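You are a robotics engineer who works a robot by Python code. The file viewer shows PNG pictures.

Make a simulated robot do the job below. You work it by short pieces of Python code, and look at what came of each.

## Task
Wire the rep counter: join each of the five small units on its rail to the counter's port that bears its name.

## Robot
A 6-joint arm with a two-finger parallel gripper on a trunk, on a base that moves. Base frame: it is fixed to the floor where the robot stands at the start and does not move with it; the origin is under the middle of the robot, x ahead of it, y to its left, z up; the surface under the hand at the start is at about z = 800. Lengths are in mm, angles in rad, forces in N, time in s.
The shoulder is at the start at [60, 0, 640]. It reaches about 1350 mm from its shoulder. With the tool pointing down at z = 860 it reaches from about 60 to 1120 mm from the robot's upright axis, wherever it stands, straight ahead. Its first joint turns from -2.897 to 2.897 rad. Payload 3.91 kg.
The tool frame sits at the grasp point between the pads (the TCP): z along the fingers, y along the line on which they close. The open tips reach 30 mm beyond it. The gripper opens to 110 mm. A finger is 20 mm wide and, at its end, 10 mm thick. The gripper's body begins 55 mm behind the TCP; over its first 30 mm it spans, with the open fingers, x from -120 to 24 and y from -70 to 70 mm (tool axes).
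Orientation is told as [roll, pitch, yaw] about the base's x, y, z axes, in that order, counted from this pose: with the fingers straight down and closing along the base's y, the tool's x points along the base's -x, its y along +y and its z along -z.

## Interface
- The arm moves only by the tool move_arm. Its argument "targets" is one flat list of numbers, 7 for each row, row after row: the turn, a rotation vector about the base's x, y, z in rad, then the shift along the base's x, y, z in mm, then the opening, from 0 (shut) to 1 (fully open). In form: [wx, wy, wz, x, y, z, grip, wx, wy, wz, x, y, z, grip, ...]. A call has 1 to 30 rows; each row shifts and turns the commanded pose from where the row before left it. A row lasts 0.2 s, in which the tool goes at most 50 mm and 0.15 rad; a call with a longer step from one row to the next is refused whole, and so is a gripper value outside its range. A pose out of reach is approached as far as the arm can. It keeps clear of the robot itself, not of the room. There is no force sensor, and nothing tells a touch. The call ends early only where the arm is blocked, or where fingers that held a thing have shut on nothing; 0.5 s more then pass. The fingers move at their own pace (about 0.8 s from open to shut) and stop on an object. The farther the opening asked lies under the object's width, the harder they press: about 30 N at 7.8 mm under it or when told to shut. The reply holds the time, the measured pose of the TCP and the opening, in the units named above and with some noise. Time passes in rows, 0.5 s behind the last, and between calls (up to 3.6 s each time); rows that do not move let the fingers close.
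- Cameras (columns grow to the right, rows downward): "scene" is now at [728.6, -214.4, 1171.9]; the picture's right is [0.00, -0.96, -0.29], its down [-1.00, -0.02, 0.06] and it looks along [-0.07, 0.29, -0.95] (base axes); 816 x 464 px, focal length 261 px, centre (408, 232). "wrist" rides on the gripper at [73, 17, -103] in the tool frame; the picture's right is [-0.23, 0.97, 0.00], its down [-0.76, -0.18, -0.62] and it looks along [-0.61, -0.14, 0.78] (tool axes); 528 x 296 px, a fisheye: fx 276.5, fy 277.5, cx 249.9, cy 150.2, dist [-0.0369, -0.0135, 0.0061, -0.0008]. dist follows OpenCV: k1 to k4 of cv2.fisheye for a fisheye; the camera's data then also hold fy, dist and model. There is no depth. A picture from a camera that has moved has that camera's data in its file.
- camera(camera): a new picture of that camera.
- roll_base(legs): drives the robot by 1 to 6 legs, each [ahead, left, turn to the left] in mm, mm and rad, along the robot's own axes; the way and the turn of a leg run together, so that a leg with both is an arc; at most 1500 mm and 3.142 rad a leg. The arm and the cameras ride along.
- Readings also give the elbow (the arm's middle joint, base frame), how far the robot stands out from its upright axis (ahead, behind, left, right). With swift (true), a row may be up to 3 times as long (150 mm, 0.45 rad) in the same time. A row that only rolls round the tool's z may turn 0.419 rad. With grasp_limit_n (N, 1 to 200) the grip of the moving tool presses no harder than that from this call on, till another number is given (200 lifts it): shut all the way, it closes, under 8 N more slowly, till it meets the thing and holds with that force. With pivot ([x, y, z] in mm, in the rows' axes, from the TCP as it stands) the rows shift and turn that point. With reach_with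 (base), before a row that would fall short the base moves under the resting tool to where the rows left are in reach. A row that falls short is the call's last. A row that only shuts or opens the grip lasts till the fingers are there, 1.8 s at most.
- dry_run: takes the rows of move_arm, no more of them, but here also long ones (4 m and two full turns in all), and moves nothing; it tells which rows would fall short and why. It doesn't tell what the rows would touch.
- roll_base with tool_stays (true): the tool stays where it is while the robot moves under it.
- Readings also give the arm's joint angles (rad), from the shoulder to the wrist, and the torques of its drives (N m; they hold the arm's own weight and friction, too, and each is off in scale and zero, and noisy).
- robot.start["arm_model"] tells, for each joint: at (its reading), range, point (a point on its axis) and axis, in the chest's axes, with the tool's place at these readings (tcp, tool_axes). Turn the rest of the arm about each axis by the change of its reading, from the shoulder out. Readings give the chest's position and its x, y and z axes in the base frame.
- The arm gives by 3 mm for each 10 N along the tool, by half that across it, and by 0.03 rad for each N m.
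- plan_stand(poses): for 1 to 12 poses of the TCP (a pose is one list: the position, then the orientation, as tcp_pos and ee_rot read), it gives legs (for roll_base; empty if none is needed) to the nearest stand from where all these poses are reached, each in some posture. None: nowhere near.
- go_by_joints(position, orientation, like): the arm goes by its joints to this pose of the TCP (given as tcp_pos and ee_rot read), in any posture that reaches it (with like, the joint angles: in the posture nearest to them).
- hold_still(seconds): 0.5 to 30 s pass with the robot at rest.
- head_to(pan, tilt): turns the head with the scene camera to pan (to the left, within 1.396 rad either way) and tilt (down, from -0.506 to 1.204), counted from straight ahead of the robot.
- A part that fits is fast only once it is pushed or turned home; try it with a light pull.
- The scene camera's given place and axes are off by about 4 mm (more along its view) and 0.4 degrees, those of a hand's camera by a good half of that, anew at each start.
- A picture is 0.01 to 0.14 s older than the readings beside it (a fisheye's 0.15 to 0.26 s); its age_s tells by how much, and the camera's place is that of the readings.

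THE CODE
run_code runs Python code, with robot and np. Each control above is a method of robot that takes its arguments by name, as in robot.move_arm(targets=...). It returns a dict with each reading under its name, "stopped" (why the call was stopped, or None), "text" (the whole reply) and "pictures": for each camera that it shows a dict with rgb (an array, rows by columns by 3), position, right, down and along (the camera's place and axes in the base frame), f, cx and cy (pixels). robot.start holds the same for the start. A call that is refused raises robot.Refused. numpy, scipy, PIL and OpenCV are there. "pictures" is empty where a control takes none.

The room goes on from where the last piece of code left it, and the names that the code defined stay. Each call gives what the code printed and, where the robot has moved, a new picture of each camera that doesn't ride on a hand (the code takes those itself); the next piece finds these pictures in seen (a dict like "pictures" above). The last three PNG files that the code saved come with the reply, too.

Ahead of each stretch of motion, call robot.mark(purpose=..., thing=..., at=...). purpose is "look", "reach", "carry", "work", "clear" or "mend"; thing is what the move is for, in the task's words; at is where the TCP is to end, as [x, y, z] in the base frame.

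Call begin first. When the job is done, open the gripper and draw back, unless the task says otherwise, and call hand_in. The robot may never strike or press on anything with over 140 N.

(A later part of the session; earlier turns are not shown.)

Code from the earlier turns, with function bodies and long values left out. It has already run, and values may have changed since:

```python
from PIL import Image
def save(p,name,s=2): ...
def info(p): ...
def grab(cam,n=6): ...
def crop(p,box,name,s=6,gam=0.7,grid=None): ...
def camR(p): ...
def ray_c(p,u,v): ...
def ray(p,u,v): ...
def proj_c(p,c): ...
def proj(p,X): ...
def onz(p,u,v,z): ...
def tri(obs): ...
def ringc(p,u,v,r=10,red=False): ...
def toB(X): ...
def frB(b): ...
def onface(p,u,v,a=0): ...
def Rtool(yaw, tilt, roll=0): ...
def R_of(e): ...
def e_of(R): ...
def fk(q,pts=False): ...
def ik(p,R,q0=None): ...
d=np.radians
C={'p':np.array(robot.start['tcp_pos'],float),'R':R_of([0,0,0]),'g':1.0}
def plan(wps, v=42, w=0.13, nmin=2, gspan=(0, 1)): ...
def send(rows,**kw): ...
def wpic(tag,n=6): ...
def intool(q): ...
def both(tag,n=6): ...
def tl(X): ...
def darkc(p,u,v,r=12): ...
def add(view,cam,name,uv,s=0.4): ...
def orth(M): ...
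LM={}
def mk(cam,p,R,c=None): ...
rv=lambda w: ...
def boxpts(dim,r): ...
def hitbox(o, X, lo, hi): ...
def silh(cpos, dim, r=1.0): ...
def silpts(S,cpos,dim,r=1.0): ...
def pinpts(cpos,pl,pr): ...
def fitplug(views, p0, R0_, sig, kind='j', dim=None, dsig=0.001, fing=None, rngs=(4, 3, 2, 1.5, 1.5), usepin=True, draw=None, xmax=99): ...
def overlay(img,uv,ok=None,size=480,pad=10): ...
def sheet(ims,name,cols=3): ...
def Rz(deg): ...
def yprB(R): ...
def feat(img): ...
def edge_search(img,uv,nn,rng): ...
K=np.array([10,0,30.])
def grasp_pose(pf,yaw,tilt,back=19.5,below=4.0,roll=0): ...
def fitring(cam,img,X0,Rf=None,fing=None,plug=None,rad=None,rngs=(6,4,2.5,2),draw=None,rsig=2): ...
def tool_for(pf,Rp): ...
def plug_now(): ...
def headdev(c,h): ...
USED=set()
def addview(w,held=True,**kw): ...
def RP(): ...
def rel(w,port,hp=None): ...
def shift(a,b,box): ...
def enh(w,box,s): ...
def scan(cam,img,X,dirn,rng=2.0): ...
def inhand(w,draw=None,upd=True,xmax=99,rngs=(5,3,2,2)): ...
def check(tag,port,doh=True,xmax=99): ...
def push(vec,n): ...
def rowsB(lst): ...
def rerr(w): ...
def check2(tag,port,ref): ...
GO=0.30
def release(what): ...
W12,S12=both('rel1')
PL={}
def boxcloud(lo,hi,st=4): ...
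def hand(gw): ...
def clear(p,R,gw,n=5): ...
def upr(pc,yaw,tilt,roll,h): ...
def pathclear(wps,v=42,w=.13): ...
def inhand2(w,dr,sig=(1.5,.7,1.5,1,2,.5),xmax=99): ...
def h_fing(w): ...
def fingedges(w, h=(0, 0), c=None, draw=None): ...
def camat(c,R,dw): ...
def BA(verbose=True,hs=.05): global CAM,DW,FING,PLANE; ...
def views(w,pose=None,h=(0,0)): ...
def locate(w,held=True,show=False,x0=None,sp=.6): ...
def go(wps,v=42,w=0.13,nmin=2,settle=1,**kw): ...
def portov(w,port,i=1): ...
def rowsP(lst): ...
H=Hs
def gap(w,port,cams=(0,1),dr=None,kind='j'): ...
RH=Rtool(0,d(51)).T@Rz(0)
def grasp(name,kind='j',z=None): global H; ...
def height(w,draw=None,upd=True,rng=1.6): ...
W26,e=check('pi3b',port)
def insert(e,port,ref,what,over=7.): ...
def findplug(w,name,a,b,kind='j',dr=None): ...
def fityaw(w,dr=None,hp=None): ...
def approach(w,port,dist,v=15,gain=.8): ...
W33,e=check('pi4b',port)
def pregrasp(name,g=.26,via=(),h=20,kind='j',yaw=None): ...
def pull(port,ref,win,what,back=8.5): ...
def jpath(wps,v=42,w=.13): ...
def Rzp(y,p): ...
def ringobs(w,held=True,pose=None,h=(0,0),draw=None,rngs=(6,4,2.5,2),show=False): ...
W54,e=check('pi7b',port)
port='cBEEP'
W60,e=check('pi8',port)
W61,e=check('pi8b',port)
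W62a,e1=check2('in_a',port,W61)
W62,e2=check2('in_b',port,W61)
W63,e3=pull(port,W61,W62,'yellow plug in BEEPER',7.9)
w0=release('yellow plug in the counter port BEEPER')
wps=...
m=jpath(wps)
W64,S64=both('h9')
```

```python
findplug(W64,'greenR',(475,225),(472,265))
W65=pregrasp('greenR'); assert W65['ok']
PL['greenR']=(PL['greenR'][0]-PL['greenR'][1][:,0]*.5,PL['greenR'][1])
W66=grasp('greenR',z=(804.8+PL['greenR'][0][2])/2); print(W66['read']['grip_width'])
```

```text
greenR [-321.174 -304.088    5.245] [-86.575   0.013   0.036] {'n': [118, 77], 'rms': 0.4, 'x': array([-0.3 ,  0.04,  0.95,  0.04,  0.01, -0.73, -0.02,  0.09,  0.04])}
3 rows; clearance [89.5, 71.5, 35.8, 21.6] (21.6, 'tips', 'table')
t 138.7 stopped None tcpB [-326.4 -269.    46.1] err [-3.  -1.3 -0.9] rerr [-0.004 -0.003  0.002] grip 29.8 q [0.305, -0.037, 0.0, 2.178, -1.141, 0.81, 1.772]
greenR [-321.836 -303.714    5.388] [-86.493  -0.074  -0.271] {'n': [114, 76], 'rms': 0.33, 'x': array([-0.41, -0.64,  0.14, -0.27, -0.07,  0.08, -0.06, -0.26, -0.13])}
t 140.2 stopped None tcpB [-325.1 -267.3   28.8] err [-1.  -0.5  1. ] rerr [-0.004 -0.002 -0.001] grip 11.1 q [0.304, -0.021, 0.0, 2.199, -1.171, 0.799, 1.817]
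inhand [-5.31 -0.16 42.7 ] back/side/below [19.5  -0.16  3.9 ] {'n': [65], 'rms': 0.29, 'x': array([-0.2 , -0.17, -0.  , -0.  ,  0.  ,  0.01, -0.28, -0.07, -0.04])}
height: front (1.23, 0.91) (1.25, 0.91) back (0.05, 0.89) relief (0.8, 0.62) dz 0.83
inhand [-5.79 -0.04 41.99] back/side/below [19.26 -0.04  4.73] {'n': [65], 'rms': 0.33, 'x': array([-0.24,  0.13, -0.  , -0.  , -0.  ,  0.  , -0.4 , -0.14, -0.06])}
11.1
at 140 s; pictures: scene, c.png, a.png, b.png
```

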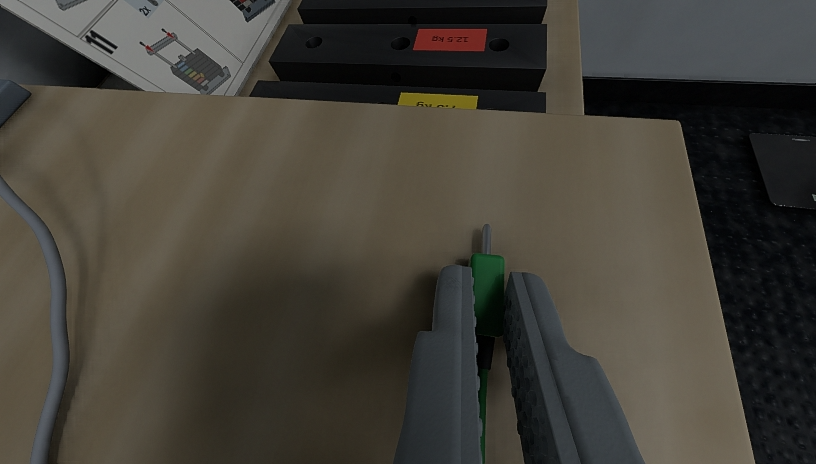

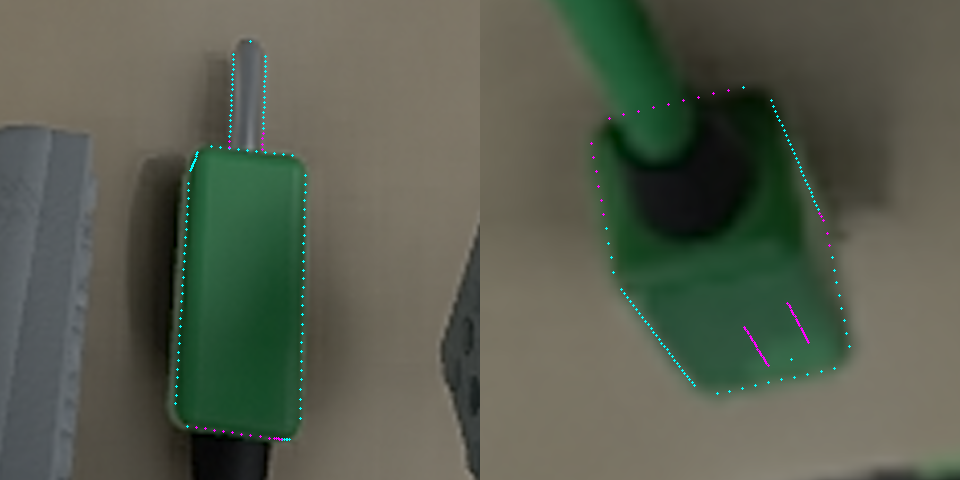

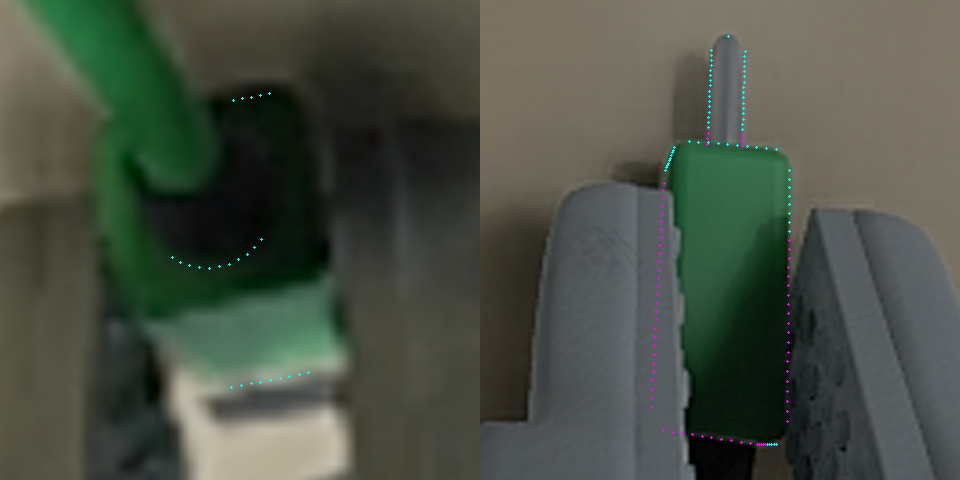

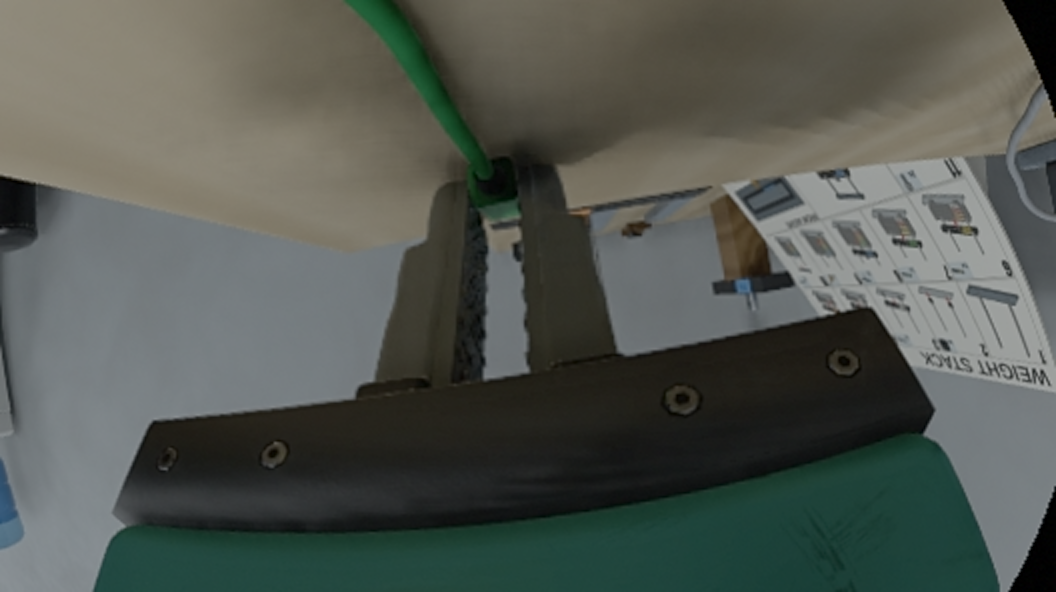

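```python
port='uBOT'; pb=toB(LM[port]); H['p']=K+RH@[19.4,0,4.2]
robot.mark(purpose='carry',thing='green plug to the BOTTOM REED unit',at=[float(x) for x in tool_for(LM[port],RP())[0]])
wps=[(*tool_for(frB((-312,-302,36)),Rzp(-81,1)),0),(*tool_for(frB((-200,-265,60)),Rzp(-42,6)),0),(*tool_for(frB((-92,pb[1]-10,54)),Rzp(-5,4)),0),(*tool_for(LM[port]+RP()@[-40,0,0],RP()),0)]
assert pathclear(wps)>0
m=jpath(wps); print(m); assert m<.5
go(wps,settle=3)
W67,e=check('pi9',port); fityaw(W67);
```

```text
14 rows; clearance [2.5, 25.3, 40.0, 47.6, 53.2, 56.8, 58.7, 59.2, 58.9, 58.2, 57.0, 55.3, 52.9, 45.3, 40.3] (2.5, 'tips', 'table')
J4 [-1.17 -1.12 -1.07 -1.01 -0.91 -0.78 -0.59 -0.34 -0.07  0.23  0.5   0.69  0.82  0.98  1.05] 
J5 [0.8  0.77 0.68 0.59 0.51 0.44 0.39 0.35 0.32 0.32 0.35 0.41 0.48 0.49 0.5 ]
0.3807908755876405
t 143.8 stopped None tcpB [ -82.5 -206.6   64.1] err [-2.2 -1.7 -1.6] rerr [ 0.006 -0.005 -0.   ] grip 11.1 q [0.374, 0.154, 0.0, 1.916, 1.072, 0.506, -1.393]
locate: n [3, 2] max 1.5 dp [-1.72 -1.09 -0.77] dr [ 0.31  0.09 -0.19] h [-0.09  0.05]
height: front (-0.43, 0.89) (-0.45, 0.89) back (-0.2, 0.88) relief (0.15, 0.87) dz -0.23
inhand [-5.03 -0.3  42.25] back/side/below [18.98 -0.3   3.97] {'n': [64], 'rms': 0.3, 'x': array([-0.42, -0.29, -0.  , -0.  , -0.  , -0.03, -0.37, -0.16, -0.08])}
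front-port [-42.17  -1.38  -1.03] tip-port [-28.17  -1.4   -1.04] ypr [-0.11  0.05  0.18]
pi9 yaw -0.63 [18.93 -0.29  3.97] 0.36
at 144 s; pictures: scene, a.png, b.png
```

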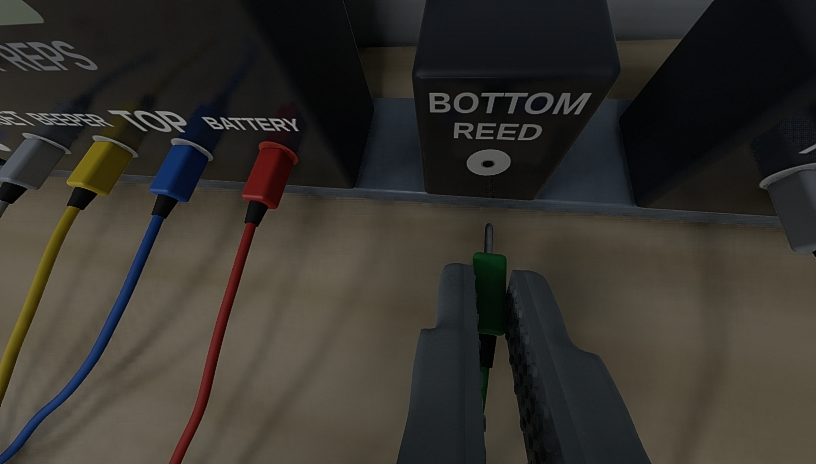

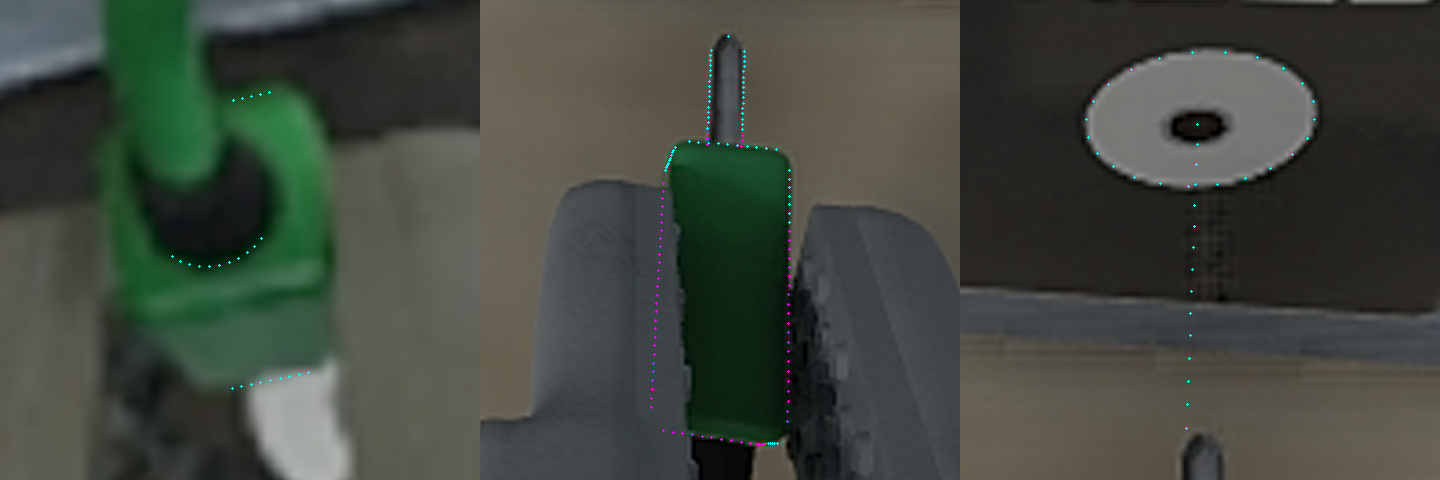

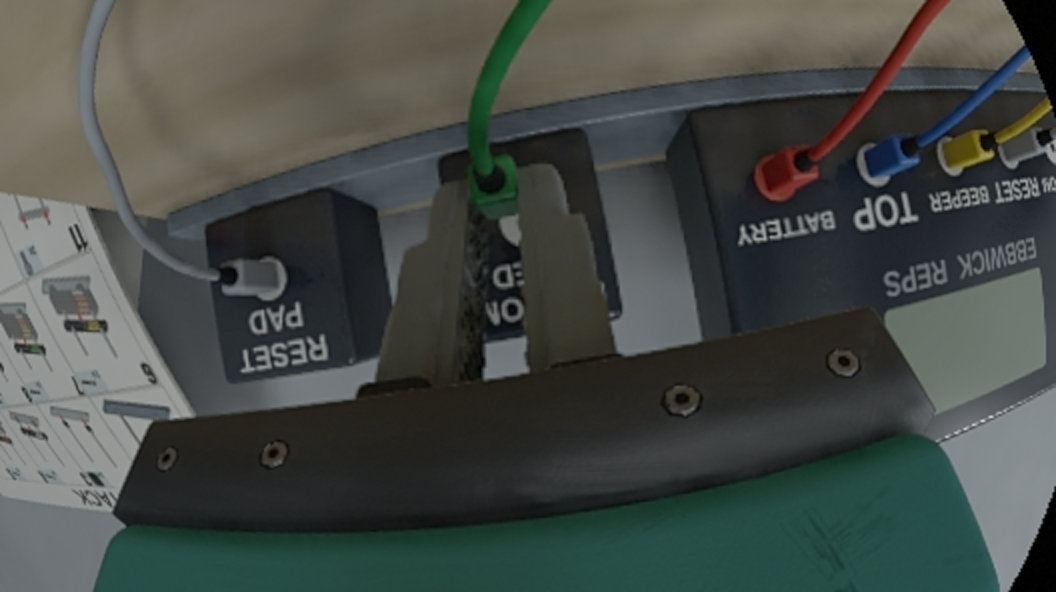

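```python
def ringtop(w,port):
    cam,img=views(w,w['pose'],w['h'])[1]; an=np.radians(np.linspace(92,125,8)); X=LM[port]+np.c_[0*an,9.15*np.cos(an),9.15*np.sin(an)]@RP().T
    return scan(cam,img,X,np.array([0,0,1.]),1.5)
approach(W67,port,17,gain=.65)
W68,e=check('pi9b',port); print('rim check',ringtop(W68,port),'earlier',ringtop(W26,'cRES'),ringtop(W33,'uRES'),ringtop(W54,'uBEEP'),ringtop(W61,'cBEEP'))
```

```text
t 145.5 stopped None tcpB [ -57.2 -203.8   66.2] err [-1.4  0.  -0.2] rerr [ 0.006 -0.004 -0.   ] grip 11.1 q [0.349, 0.185, 0.0, 1.874, 1.044, 0.492, -1.349]
locate: n [3, 2] max 0.7 dp [-0.44  0.22 -0.5 ] dr [ 0.22  0.04 -0.19] h [-0.02 -0.01]
height: front (0.28, 0.8) (0.3, 0.8) back (0.05, 0.87) relief (0.5, 0.87) dz 0.28
inhand [-5.26 -0.12 42.1 ] back/side/below [19.01 -0.12  4.25] {'n': [64], 'rms': 0.38, 'x': array([ 0.03,  0.18, -0.  , -0.  , -0.  , -0.02, -0.39, -0.17, -0.08])}
front-port [-16.28   1.08   0.28] tip-port [-2.28  1.05  0.27] ypr [-0.11  0.02  0.13]
rim check (0.75, 0.94) earlier (-0.05, 0.93) (-0.05, 0.93) (0.15, 0.95) (-0.0, 0.93)
at 146 s; pictures: scene, a.png, b.png
```

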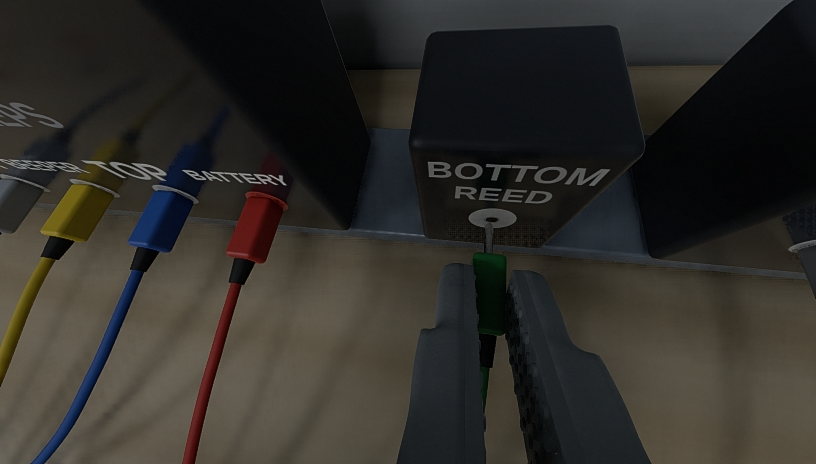

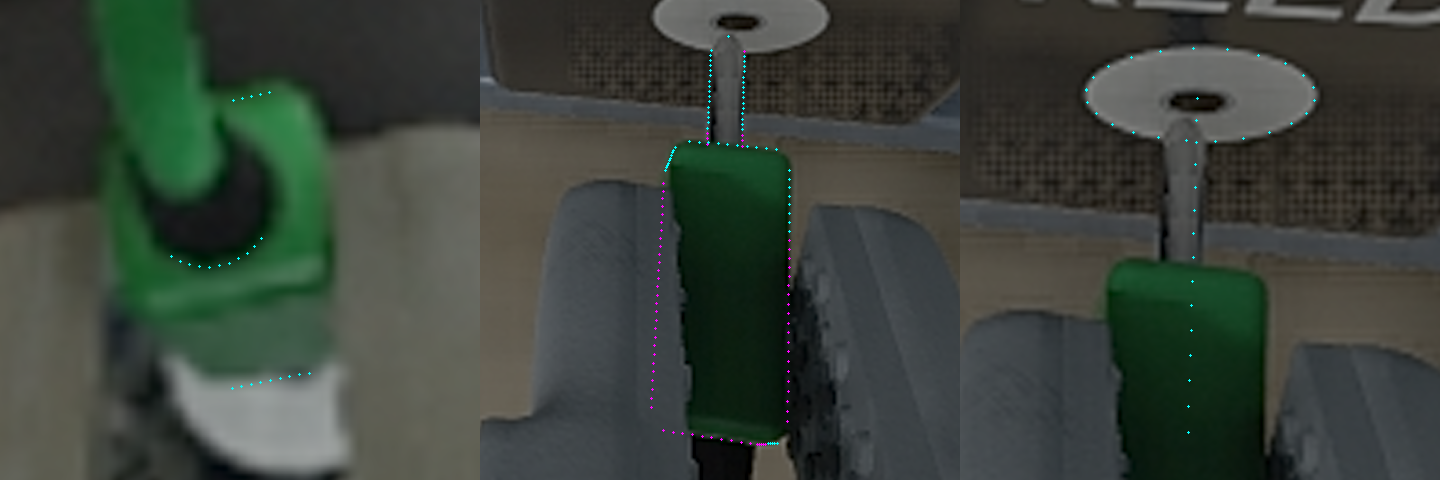

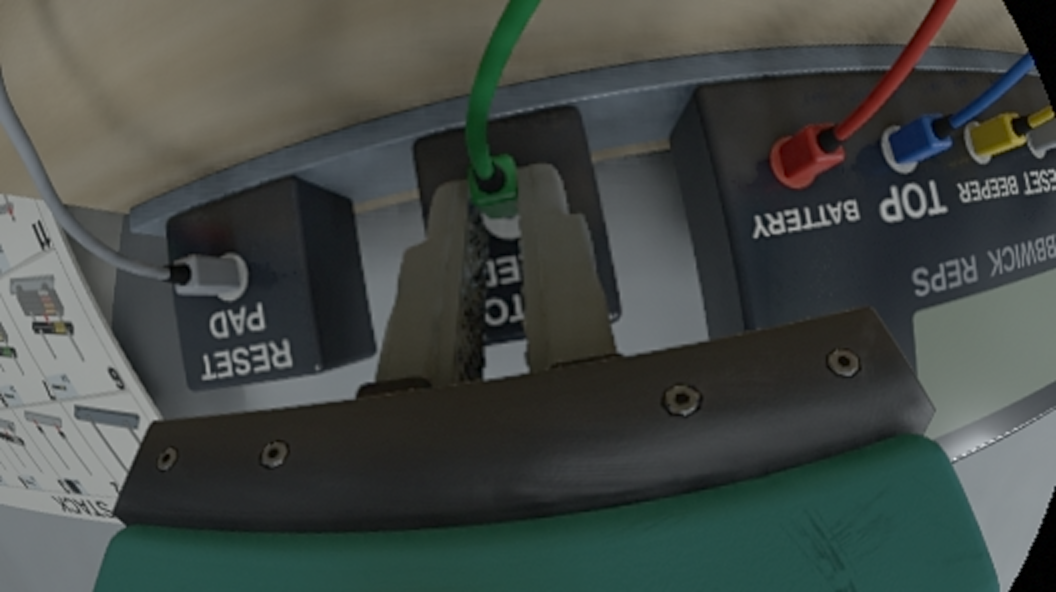

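```python
robot.mark(purpose='work',thing='green plug into the BOTTOM REED unit',at=[float(x) for x in C['p']-RP()@e])
send(rowsB([(1.0,-.95,.6),(2.0,0,0),(2.5,0,0),(2,0,0),(0,0,0)]))
W69a,e1=check2('in_a',port,W68); USED.add(port); assert e1[0]>-12
send(rowsB([(4,0,0),(5,0,0),(3.8,0,0),(2.2,0,0),(0,0,0),(0,0,0)]))
W69,e2=check2('in_b',port,W68); print(W68['read']['joint torques'])
```

```text
t 146.7 stopped None tcpB [ -52.2 -205.    68.1] err [-3.9 -0.3  1.1] rerr [ 0.006  0.003 -0.   ] grip 11.1 q [0.344, 0.194, 0.0, 1.859, 1.019, 0.494, -1.319]
locate: n [2, 2] max 1.4 dp [-1.94  0.48  0.01] dr [ 0.38 -0.01 -0.04] h [0.03 0.08]
front-port [-10.27   0.49   1.42] tip-port [3.73 0.48 1.42] ypr [-0.03 -0.01  0.22]
head shift: finger (np.float64(0.0), np.float64(0.0), 0.89) plug back (np.float64(0.0), np.float64(0.0), 0.99) torques [-6.09, -38.6, 1.72, -23.64, 1.05, -0.33, -0.16]
t 147.9 stopped None tcpB [ -42.  -204.3   69.1] err [-8.6  0.3  2.1] rerr [-0.     0.014  0.004] grip 11.1 q [0.333, 0.209, 0.0, 1.834, 0.972, 0.492, -1.274]
locate: n [1, 2] max 0.2 dp [-7.23  0.14 -0.26] dr [0.09 0.01 0.04] h [0. 0.]
front-port [-0.56  0.14  1.14] tip-port [13.44  0.15  1.14] ypr [0.03 0.01 0.05]
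head shift: finger (np.float64(0.0), np.float64(0.0), 0.8) plug back (np.float64(0.0), np.float64(0.0), 0.98) torques [-12.47, -37.92, 3.0, -29.36, 2.08, -1.22, -0.17]
[-3.86, -38.03, 2.85, -20.64, 0.53, 0.09, -0.16]
at 148 s; pictures: scene, in.png
```

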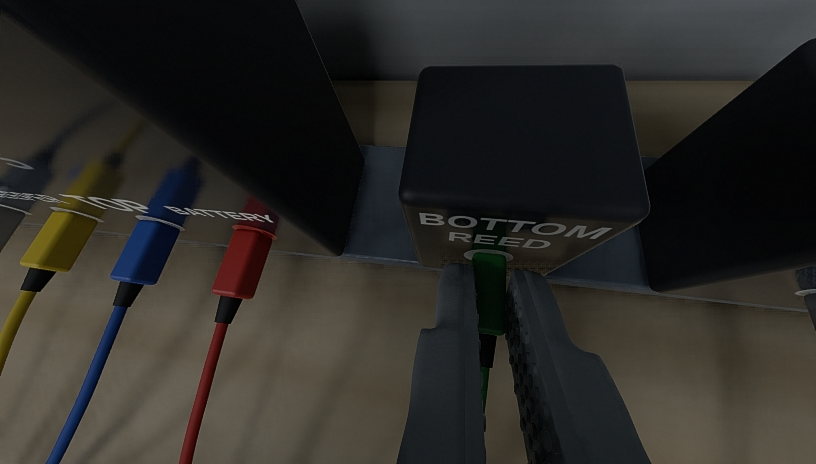

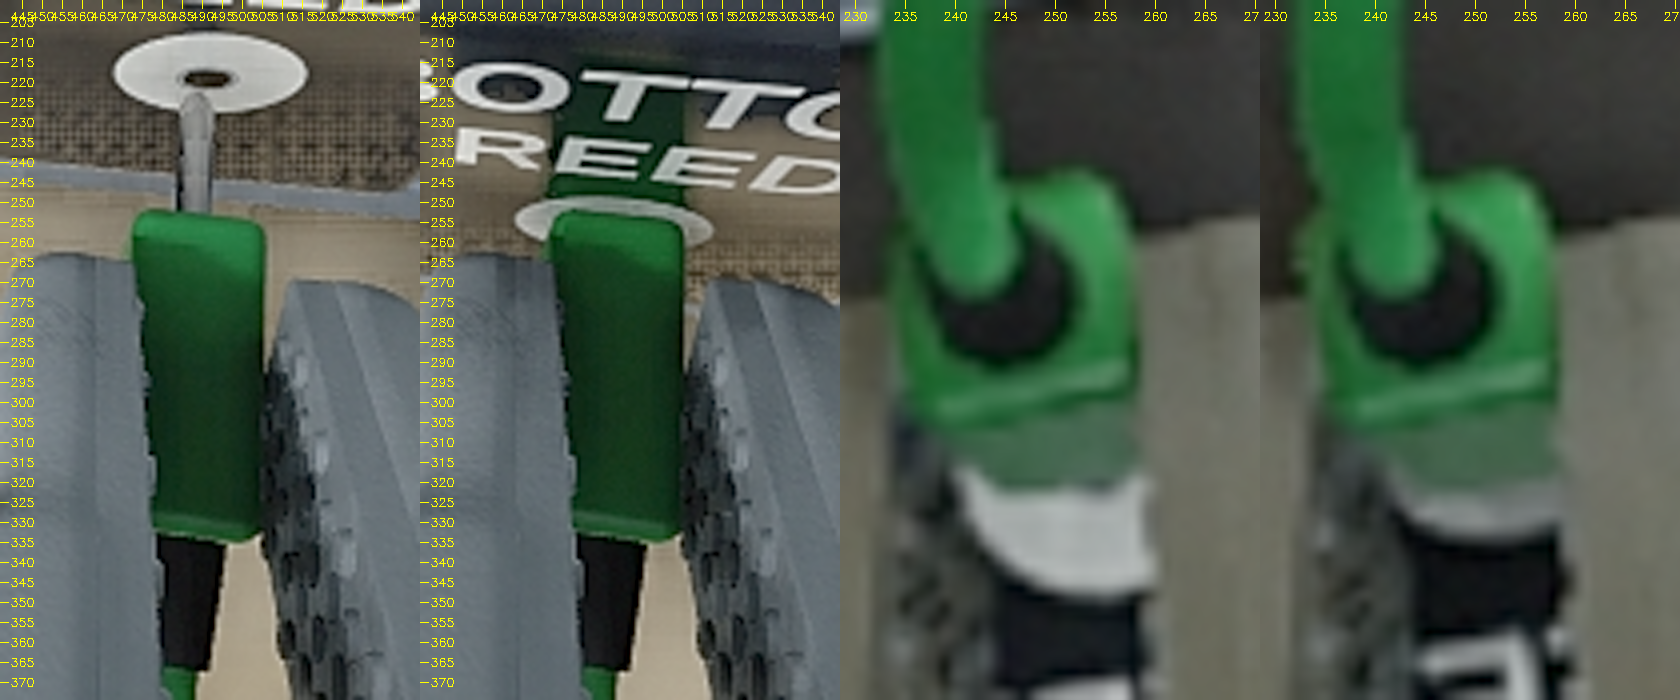

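```python
robot.mark(purpose='work',thing='light pull on the green plug in BOTTOM REED',at=[float(x) for x in C['p']+RP()@[-8.1,0,-.6]])
send(rowsB([(-4,0,-.6),(-2.9,0,0),(-1.2,0,0),(0,0,0),(0,0,0)]))
W70,e3=check2('pu_g',port,W68); print(ringtop(W69,port),ringtop(W70,port))
```

```text
t 149.0 stopped None tcpB [ -41.7 -205.2   68.7] err [-0.3 -0.5  2.3] rerr [-0.002 -0.005  0.001] grip 11.1 q [0.337, 0.204, 0.0, 1.847, 1.025, 0.483, -1.325]
locate: n [1, 2] max 0.1 dp [ 0.9   0.21 -0.06] dr [ 0.03  0.01 -0.08] h [-0.  0.]
front-port [-0.54  0.11  0.73] tip-port [13.46  0.1   0.73] ypr [-0.05  0.    0.02]
head shift: finger (np.float64(0.0), np.float64(0.0), 0.81) plug back (np.float64(0.0), np.float64(0.0), 0.98) torques [-4.75, -40.62, 2.14, -17.96, 0.22, 0.52, -0.32]
(-0.0, 0.94) (-0.1, 0.93)
at 149 s; pictures: scene, pu.png
```

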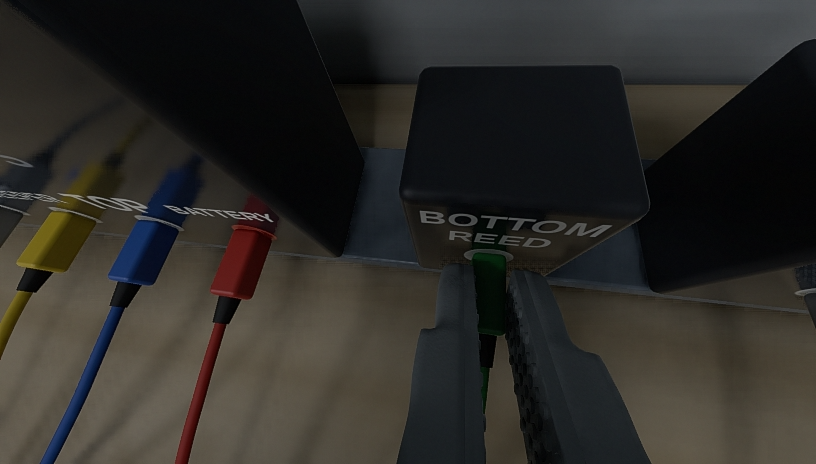

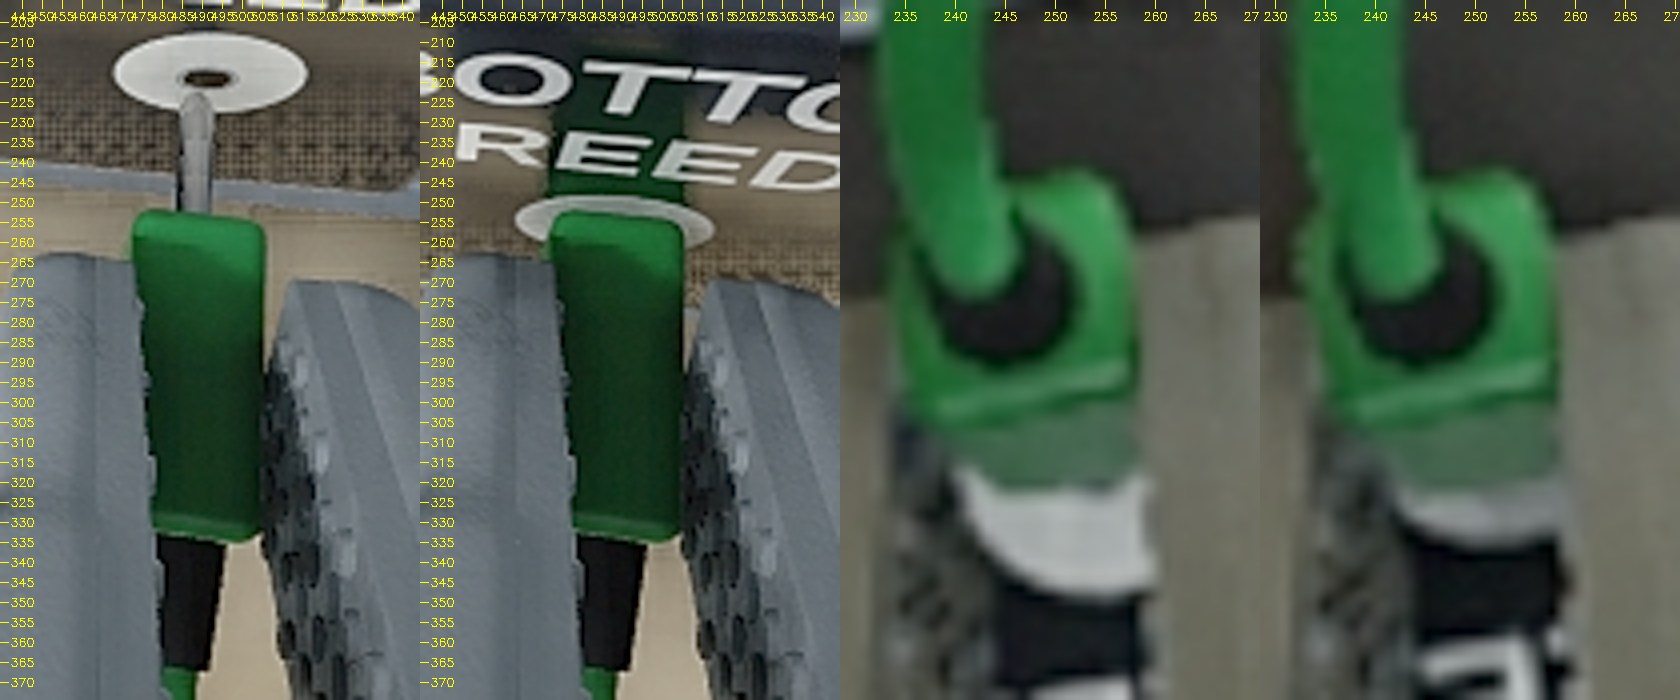

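```python
w0=release('green plug in the BOTTOM REED unit')
W71,_=both('rel9'); Image.fromarray(np.hstack([enh(W71['S'],(440,220,545,360),5),enh(W71,(215,60,285,130),10),enh(W12,(215,60,285,130),10)])).save('c.png')
robot.mark(purpose='reach',thing='left plug of the green lead',at=[float(x) for x in frB((-350,270,27))])
wps=[(w0[0],Rtool(0,d(48)),GO),(frB((-195,30,150)),Rtool(d(42),d(36)),GO),(frB((-338,245,160)),Rtool(d(92),d(26)),GO)]; assert pathclear(wps)>3
m=jpath(wps); print(m); assert m<.5
go(wps,settle=1)
W72,S72=both('h10'); crop(W72,(0,0,528,296),'a.png',2,grid=50); crop(S72,(0,0,816,464),'b.png',2,grid=50)
```

```text
t 149.7 stopped None tcpB [ -43.  -204.1   67.3] err [-1.6  0.6  0.9] rerr [-0.001 -0.003 -0.001] grip 33.0 q [0.337, 0.201, 0.0, 1.85, 1.025, 0.483, -1.323]
17 rows; clearance [7.7, 20.0, 41.4, 60.4, 78.7, 90.1, 105.7, 115.6, 119.1, 121.5, 123.2, 124.8, 126.3, 127.5, 128.6, 129.4, 129.9, 130.0] (7.7, 'tips', 'uBOT')
J4 [1.01 0.92 0.82 0.8  0.78 0.75 0.72 0.69 0.67 0.64 0.62 0.6  0.58 0.55 0.53 0.5  0.48 0.47] 
J5 [0.48 0.51 0.59 0.69 0.77 0.83 0.89 0.95 1.   1.06 1.11 1.15 1.19 1.23 1.27 1.31 1.34 1.36]
0.0967457931917306
t 154.4 stopped None tcpB [-337.4  244.7  163.8] err [ 0.6 -0.3  3.8] rerr [-0.001  0.004 -0.003] grip 33.0 q [-0.234, -0.237, 0.0, 2.035, 0.464, 1.367, -1.663]
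at 154 s; pictures: scene, c.png, a.png, b.png
```

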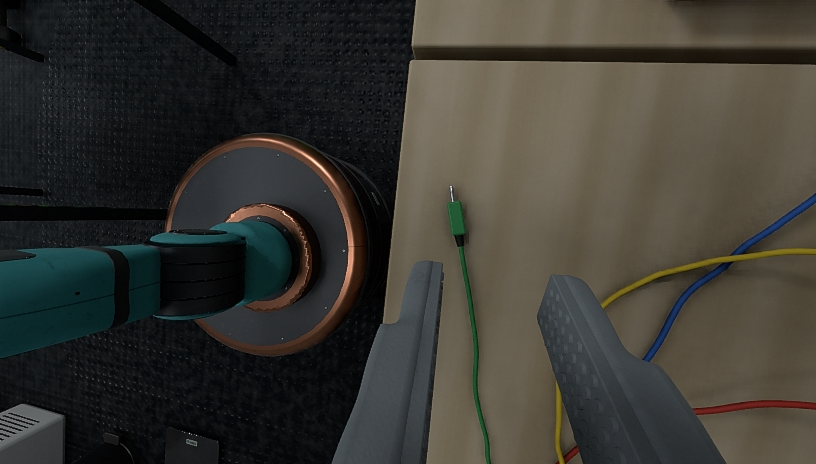

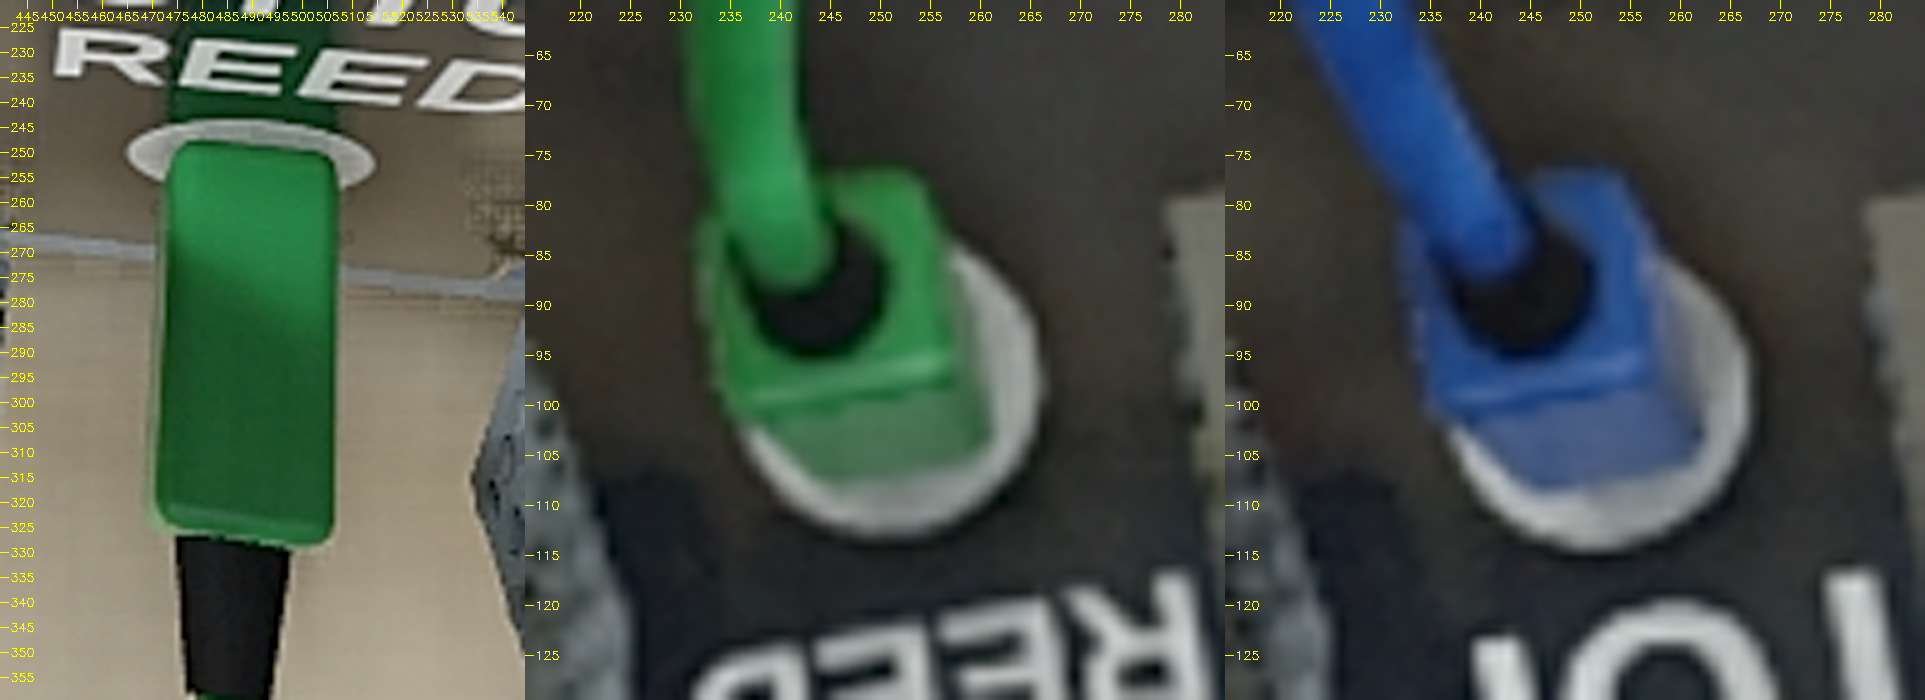

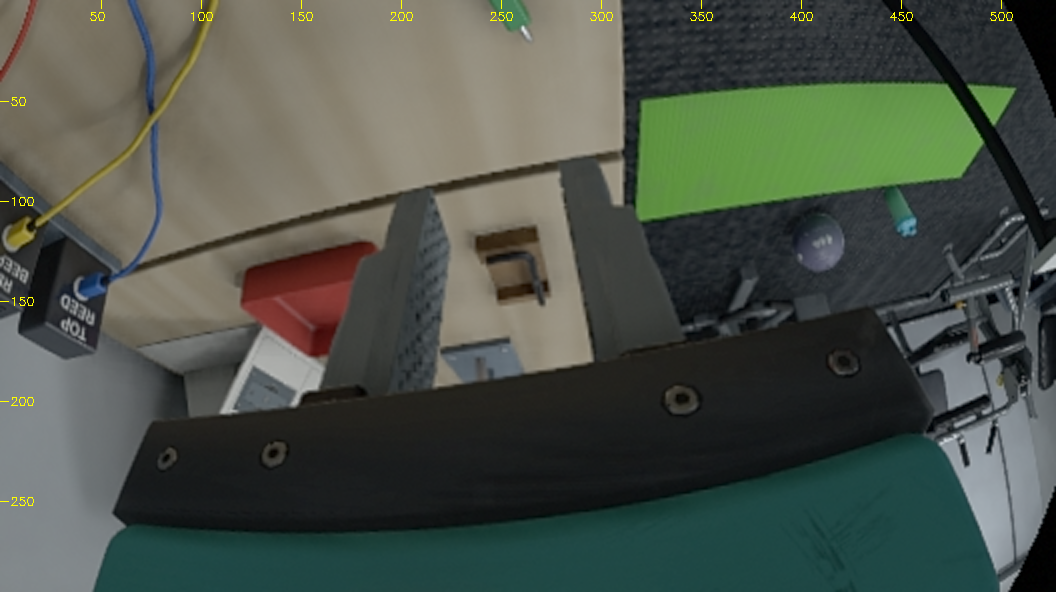

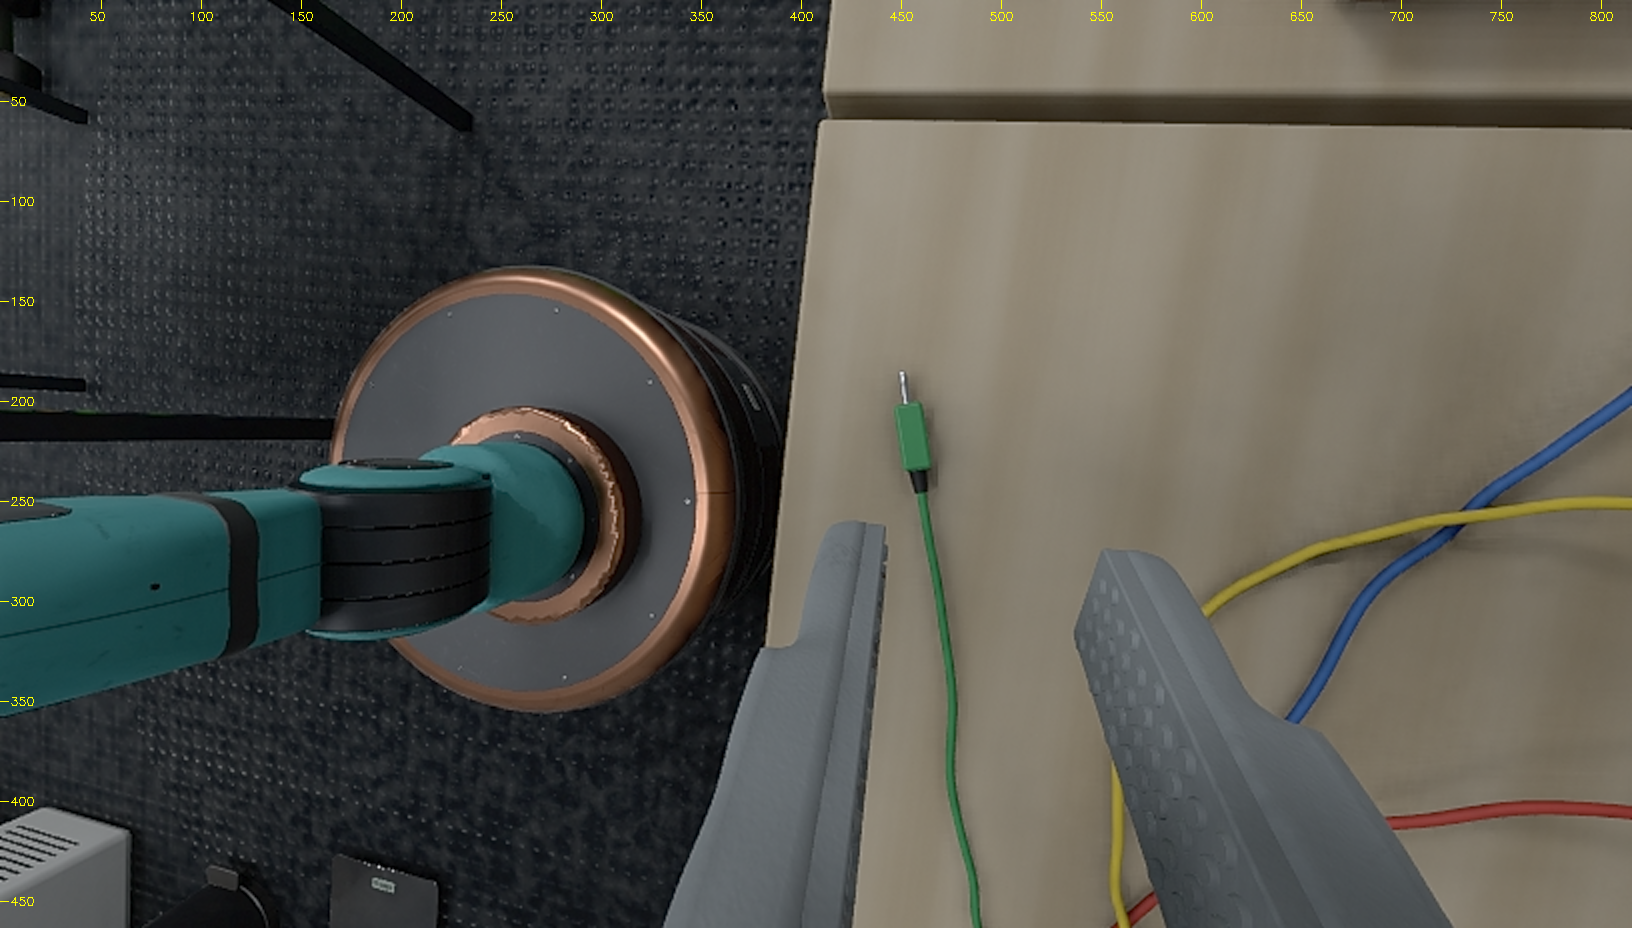

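```python
findplug(W72,'greenL',(453.5,202),(459,235))
W73=pregrasp('greenL'); assert W73['ok']
PL['greenL']=(PL['greenL'][0]-PL['greenL'][1][:,0]*.6,PL['greenL'][1])
W74=grasp('greenL',z=(804.8+PL['greenL'][0][2])/2); print(W74['read']['grip_width'])
```

```text
greenL [-354.311  294.614    3.683] [105.324   0.005   0.246] {'n': [112, 64], 'rms': 0.33, 'x': array([ 0.2 ,  0.16, -0.62,  0.25,  0.  , -1.23,  0.06,  0.2 , -0.03])}
5 rows; clearance [130.0, 115.6, 87.3, 59.6, 32.3, 21.6] (21.6, 'tips', 'table')
t 155.9 stopped None tcpB [-345.9  258.9   49. ] err [-1.2 -0.5  2. ] rerr [ 0.002  0.004 -0.002] grip 29.6 q [-0.129, -0.087, 0.0, 2.227, 0.836, 1.447, -2.208]
greenL [-353.801  295.216    3.231] [106.317  -0.327  -0.199] {'n': [115, 81], 'rms': 0.48, 'x': array([ 0.45, -0.65, -0.45, -0.2 , -0.33,  0.99, -0.08, -0.14, -0.07])}
t 157.6 stopped None tcpB [-343.9  259.7   26.1] err [-0.5  0.2 -0.7] rerr [0.006 0.002 0.001] grip 11.0 q [-0.131, -0.061, 0.0, 2.244, 0.833, 1.428, -2.255]
inhand [-5.48 -0.57 42.92] back/side/below [19.78 -0.57  3.9 ] {'n': [55], 'rms': 0.41, 'x': array([ 0.08, -0.57,  0.  , -0.  ,  0.  ,  0.  ,  0.01,  0.08,  0.01])}
height: front (1.68, 0.93) (1.7, 0.93) back (1.2, 0.89) relief (1.75, 0.77) dz 1.58
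inhand [-6.43 -0.31 41.58] back/side/below [19.34 -0.31  5.48] {'n': [57], 'rms': 0.41, 'x': array([-0.44,  0.26, -0.  , -0.  , -0.  , -0.  , -0.34, -0.07, -0.06])}
11.0
at 158 s; pictures: scene, c.png, a.png, b.png
```

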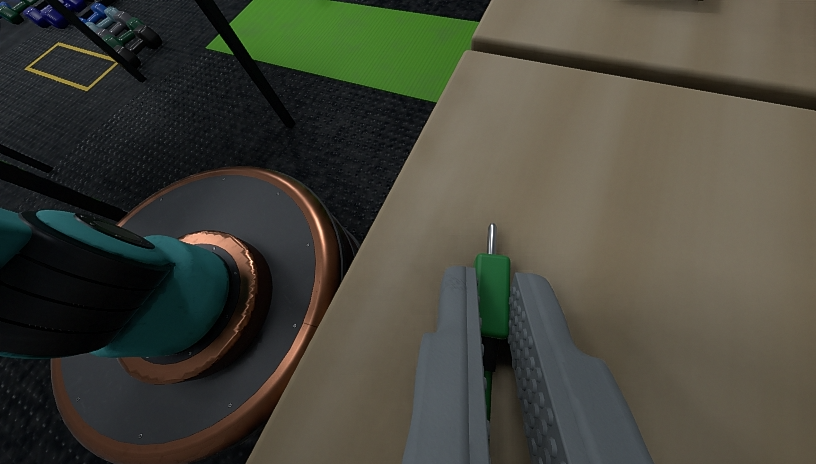

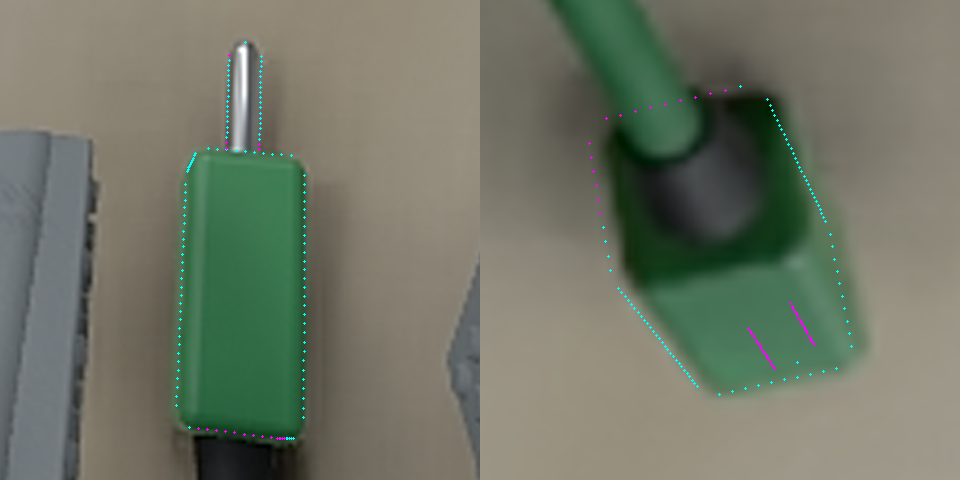

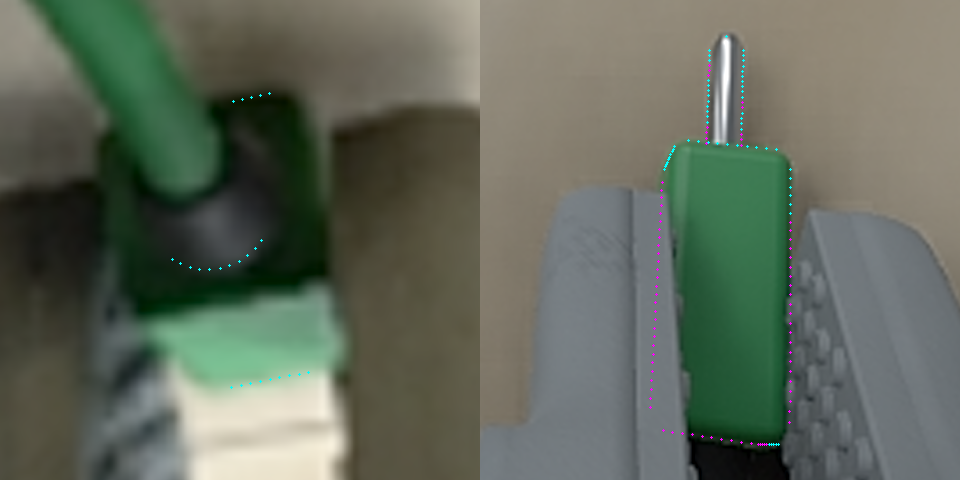

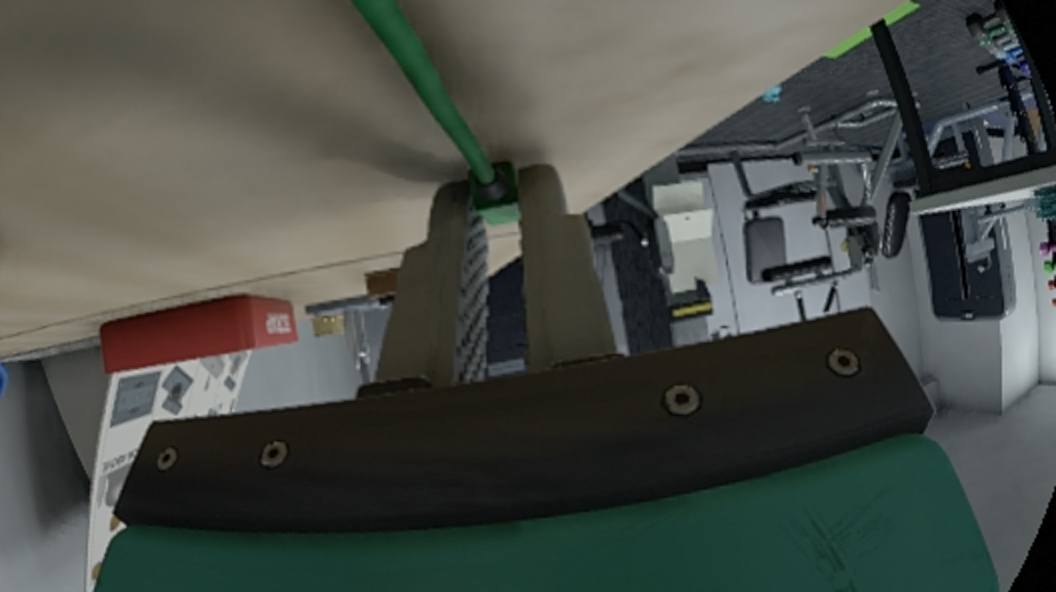

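```python
port='cBOT'; pb=toB(LM[port]); print(pb)
wps=[(*tool_for(frB((-345,286,38)),Rzp(99,2)),0),(*tool_for(frB((-225,190,70)),Rzp(48,11)),0),(*tool_for(frB((-100,pb[1]+8,64)),Rzp(4,10)),0),(*tool_for(LM[port]+RP()@[-40,0,0],RP()),0)]
print(pathclear(wps)); m=jpath(wps); print(m)
w,h=both('pre_g')
from PIL import Image
Image.fromarray(w['rgb'].astype('uint8')).save('a.png');Image.fromarray(h['rgb'].astype('uint8')).save('b.png')
```

```text
[-5.35  95.987 43.359]
17 rows; clearance [1.4, 20.1, 38.9, 47.7, 55.0, 60.7, 64.9, 67.8, 69.3, 69.6, 69.4, 69.0, 68.1, 66.9, 65.2, 63.0, 47.5, 39.2] (1.4, 'tips', 'table')
1.4
J4 [0.83 0.84 0.85 0.86 0.86 0.86 0.85 0.83 0.8  0.76 0.74 0.7  0.64 0.55 0.41 0.24 0.32 0.4 ] 
J5 [1.42 1.41 1.37 1.31 1.25 1.18 1.11 1.03 0.95 0.87 0.79 0.71 0.63 0.55 0.48 0.42 0.24 0.16]
0.25431960045698676
at 158 s; pictures: a.png, b.png
```

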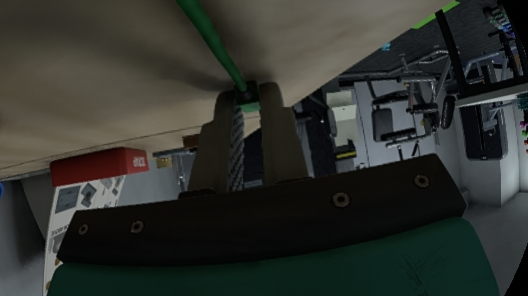

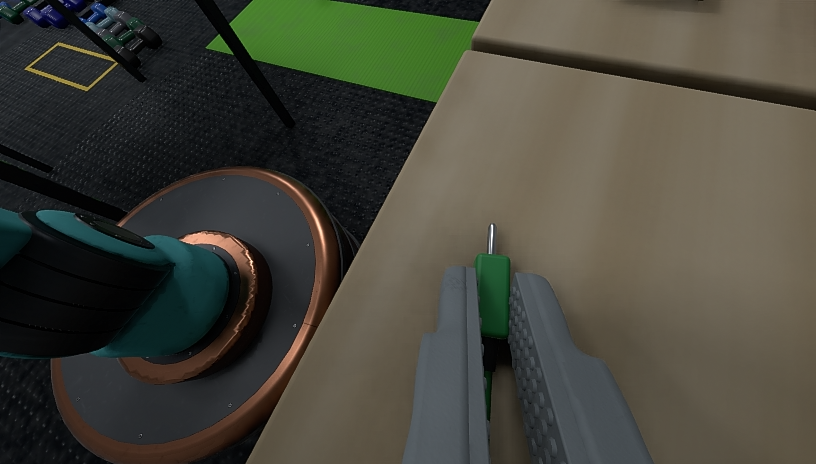

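```python
robot.mark(purpose='carry',thing='green plug to the counter port BOTTOM',at=[float(x) for x in tool_for(LM[port],RP())[0]])
r=go(wps,settle=3)
Wa,e=check('gB_a',port)
```

```text
t 161.6 stopped None tcpB [-84.1  94.7  66.8] err [-2.3 -1.2  2.3] rerr [ 0.002 -0.002 -0.002] grip 11.0 q [-0.117, -0.003, 0.0, 2.101, 0.405, 0.161, -0.449]
locate: n [4, 5] max 1.3 dp [-1.03 -0.29  0.53] dr [ 0.3  -0.03 -0.16] h [0.02 0.04]
height: front (-0.03, 0.95) (-0.0, 0.95) back (-0.3, 0.74) relief (0.15, 0.87) dz -0.05
inhand [-6.29 -0.13 41.49] back/side/below [19.18 -0.13  5.42] {'n': [64], 'rms': 0.25, 'x': array([-0.16,  0.18, -0.  , -0.  ,  0.  ,  0.01, -0.28, -0.08, -0.04])}
front-port [-41.19  -0.09   0.48] tip-port [-27.19  -0.11   0.49] ypr [-0.09 -0.02  0.17]
at 162 s; pictures: scene, a.png, b.png
```

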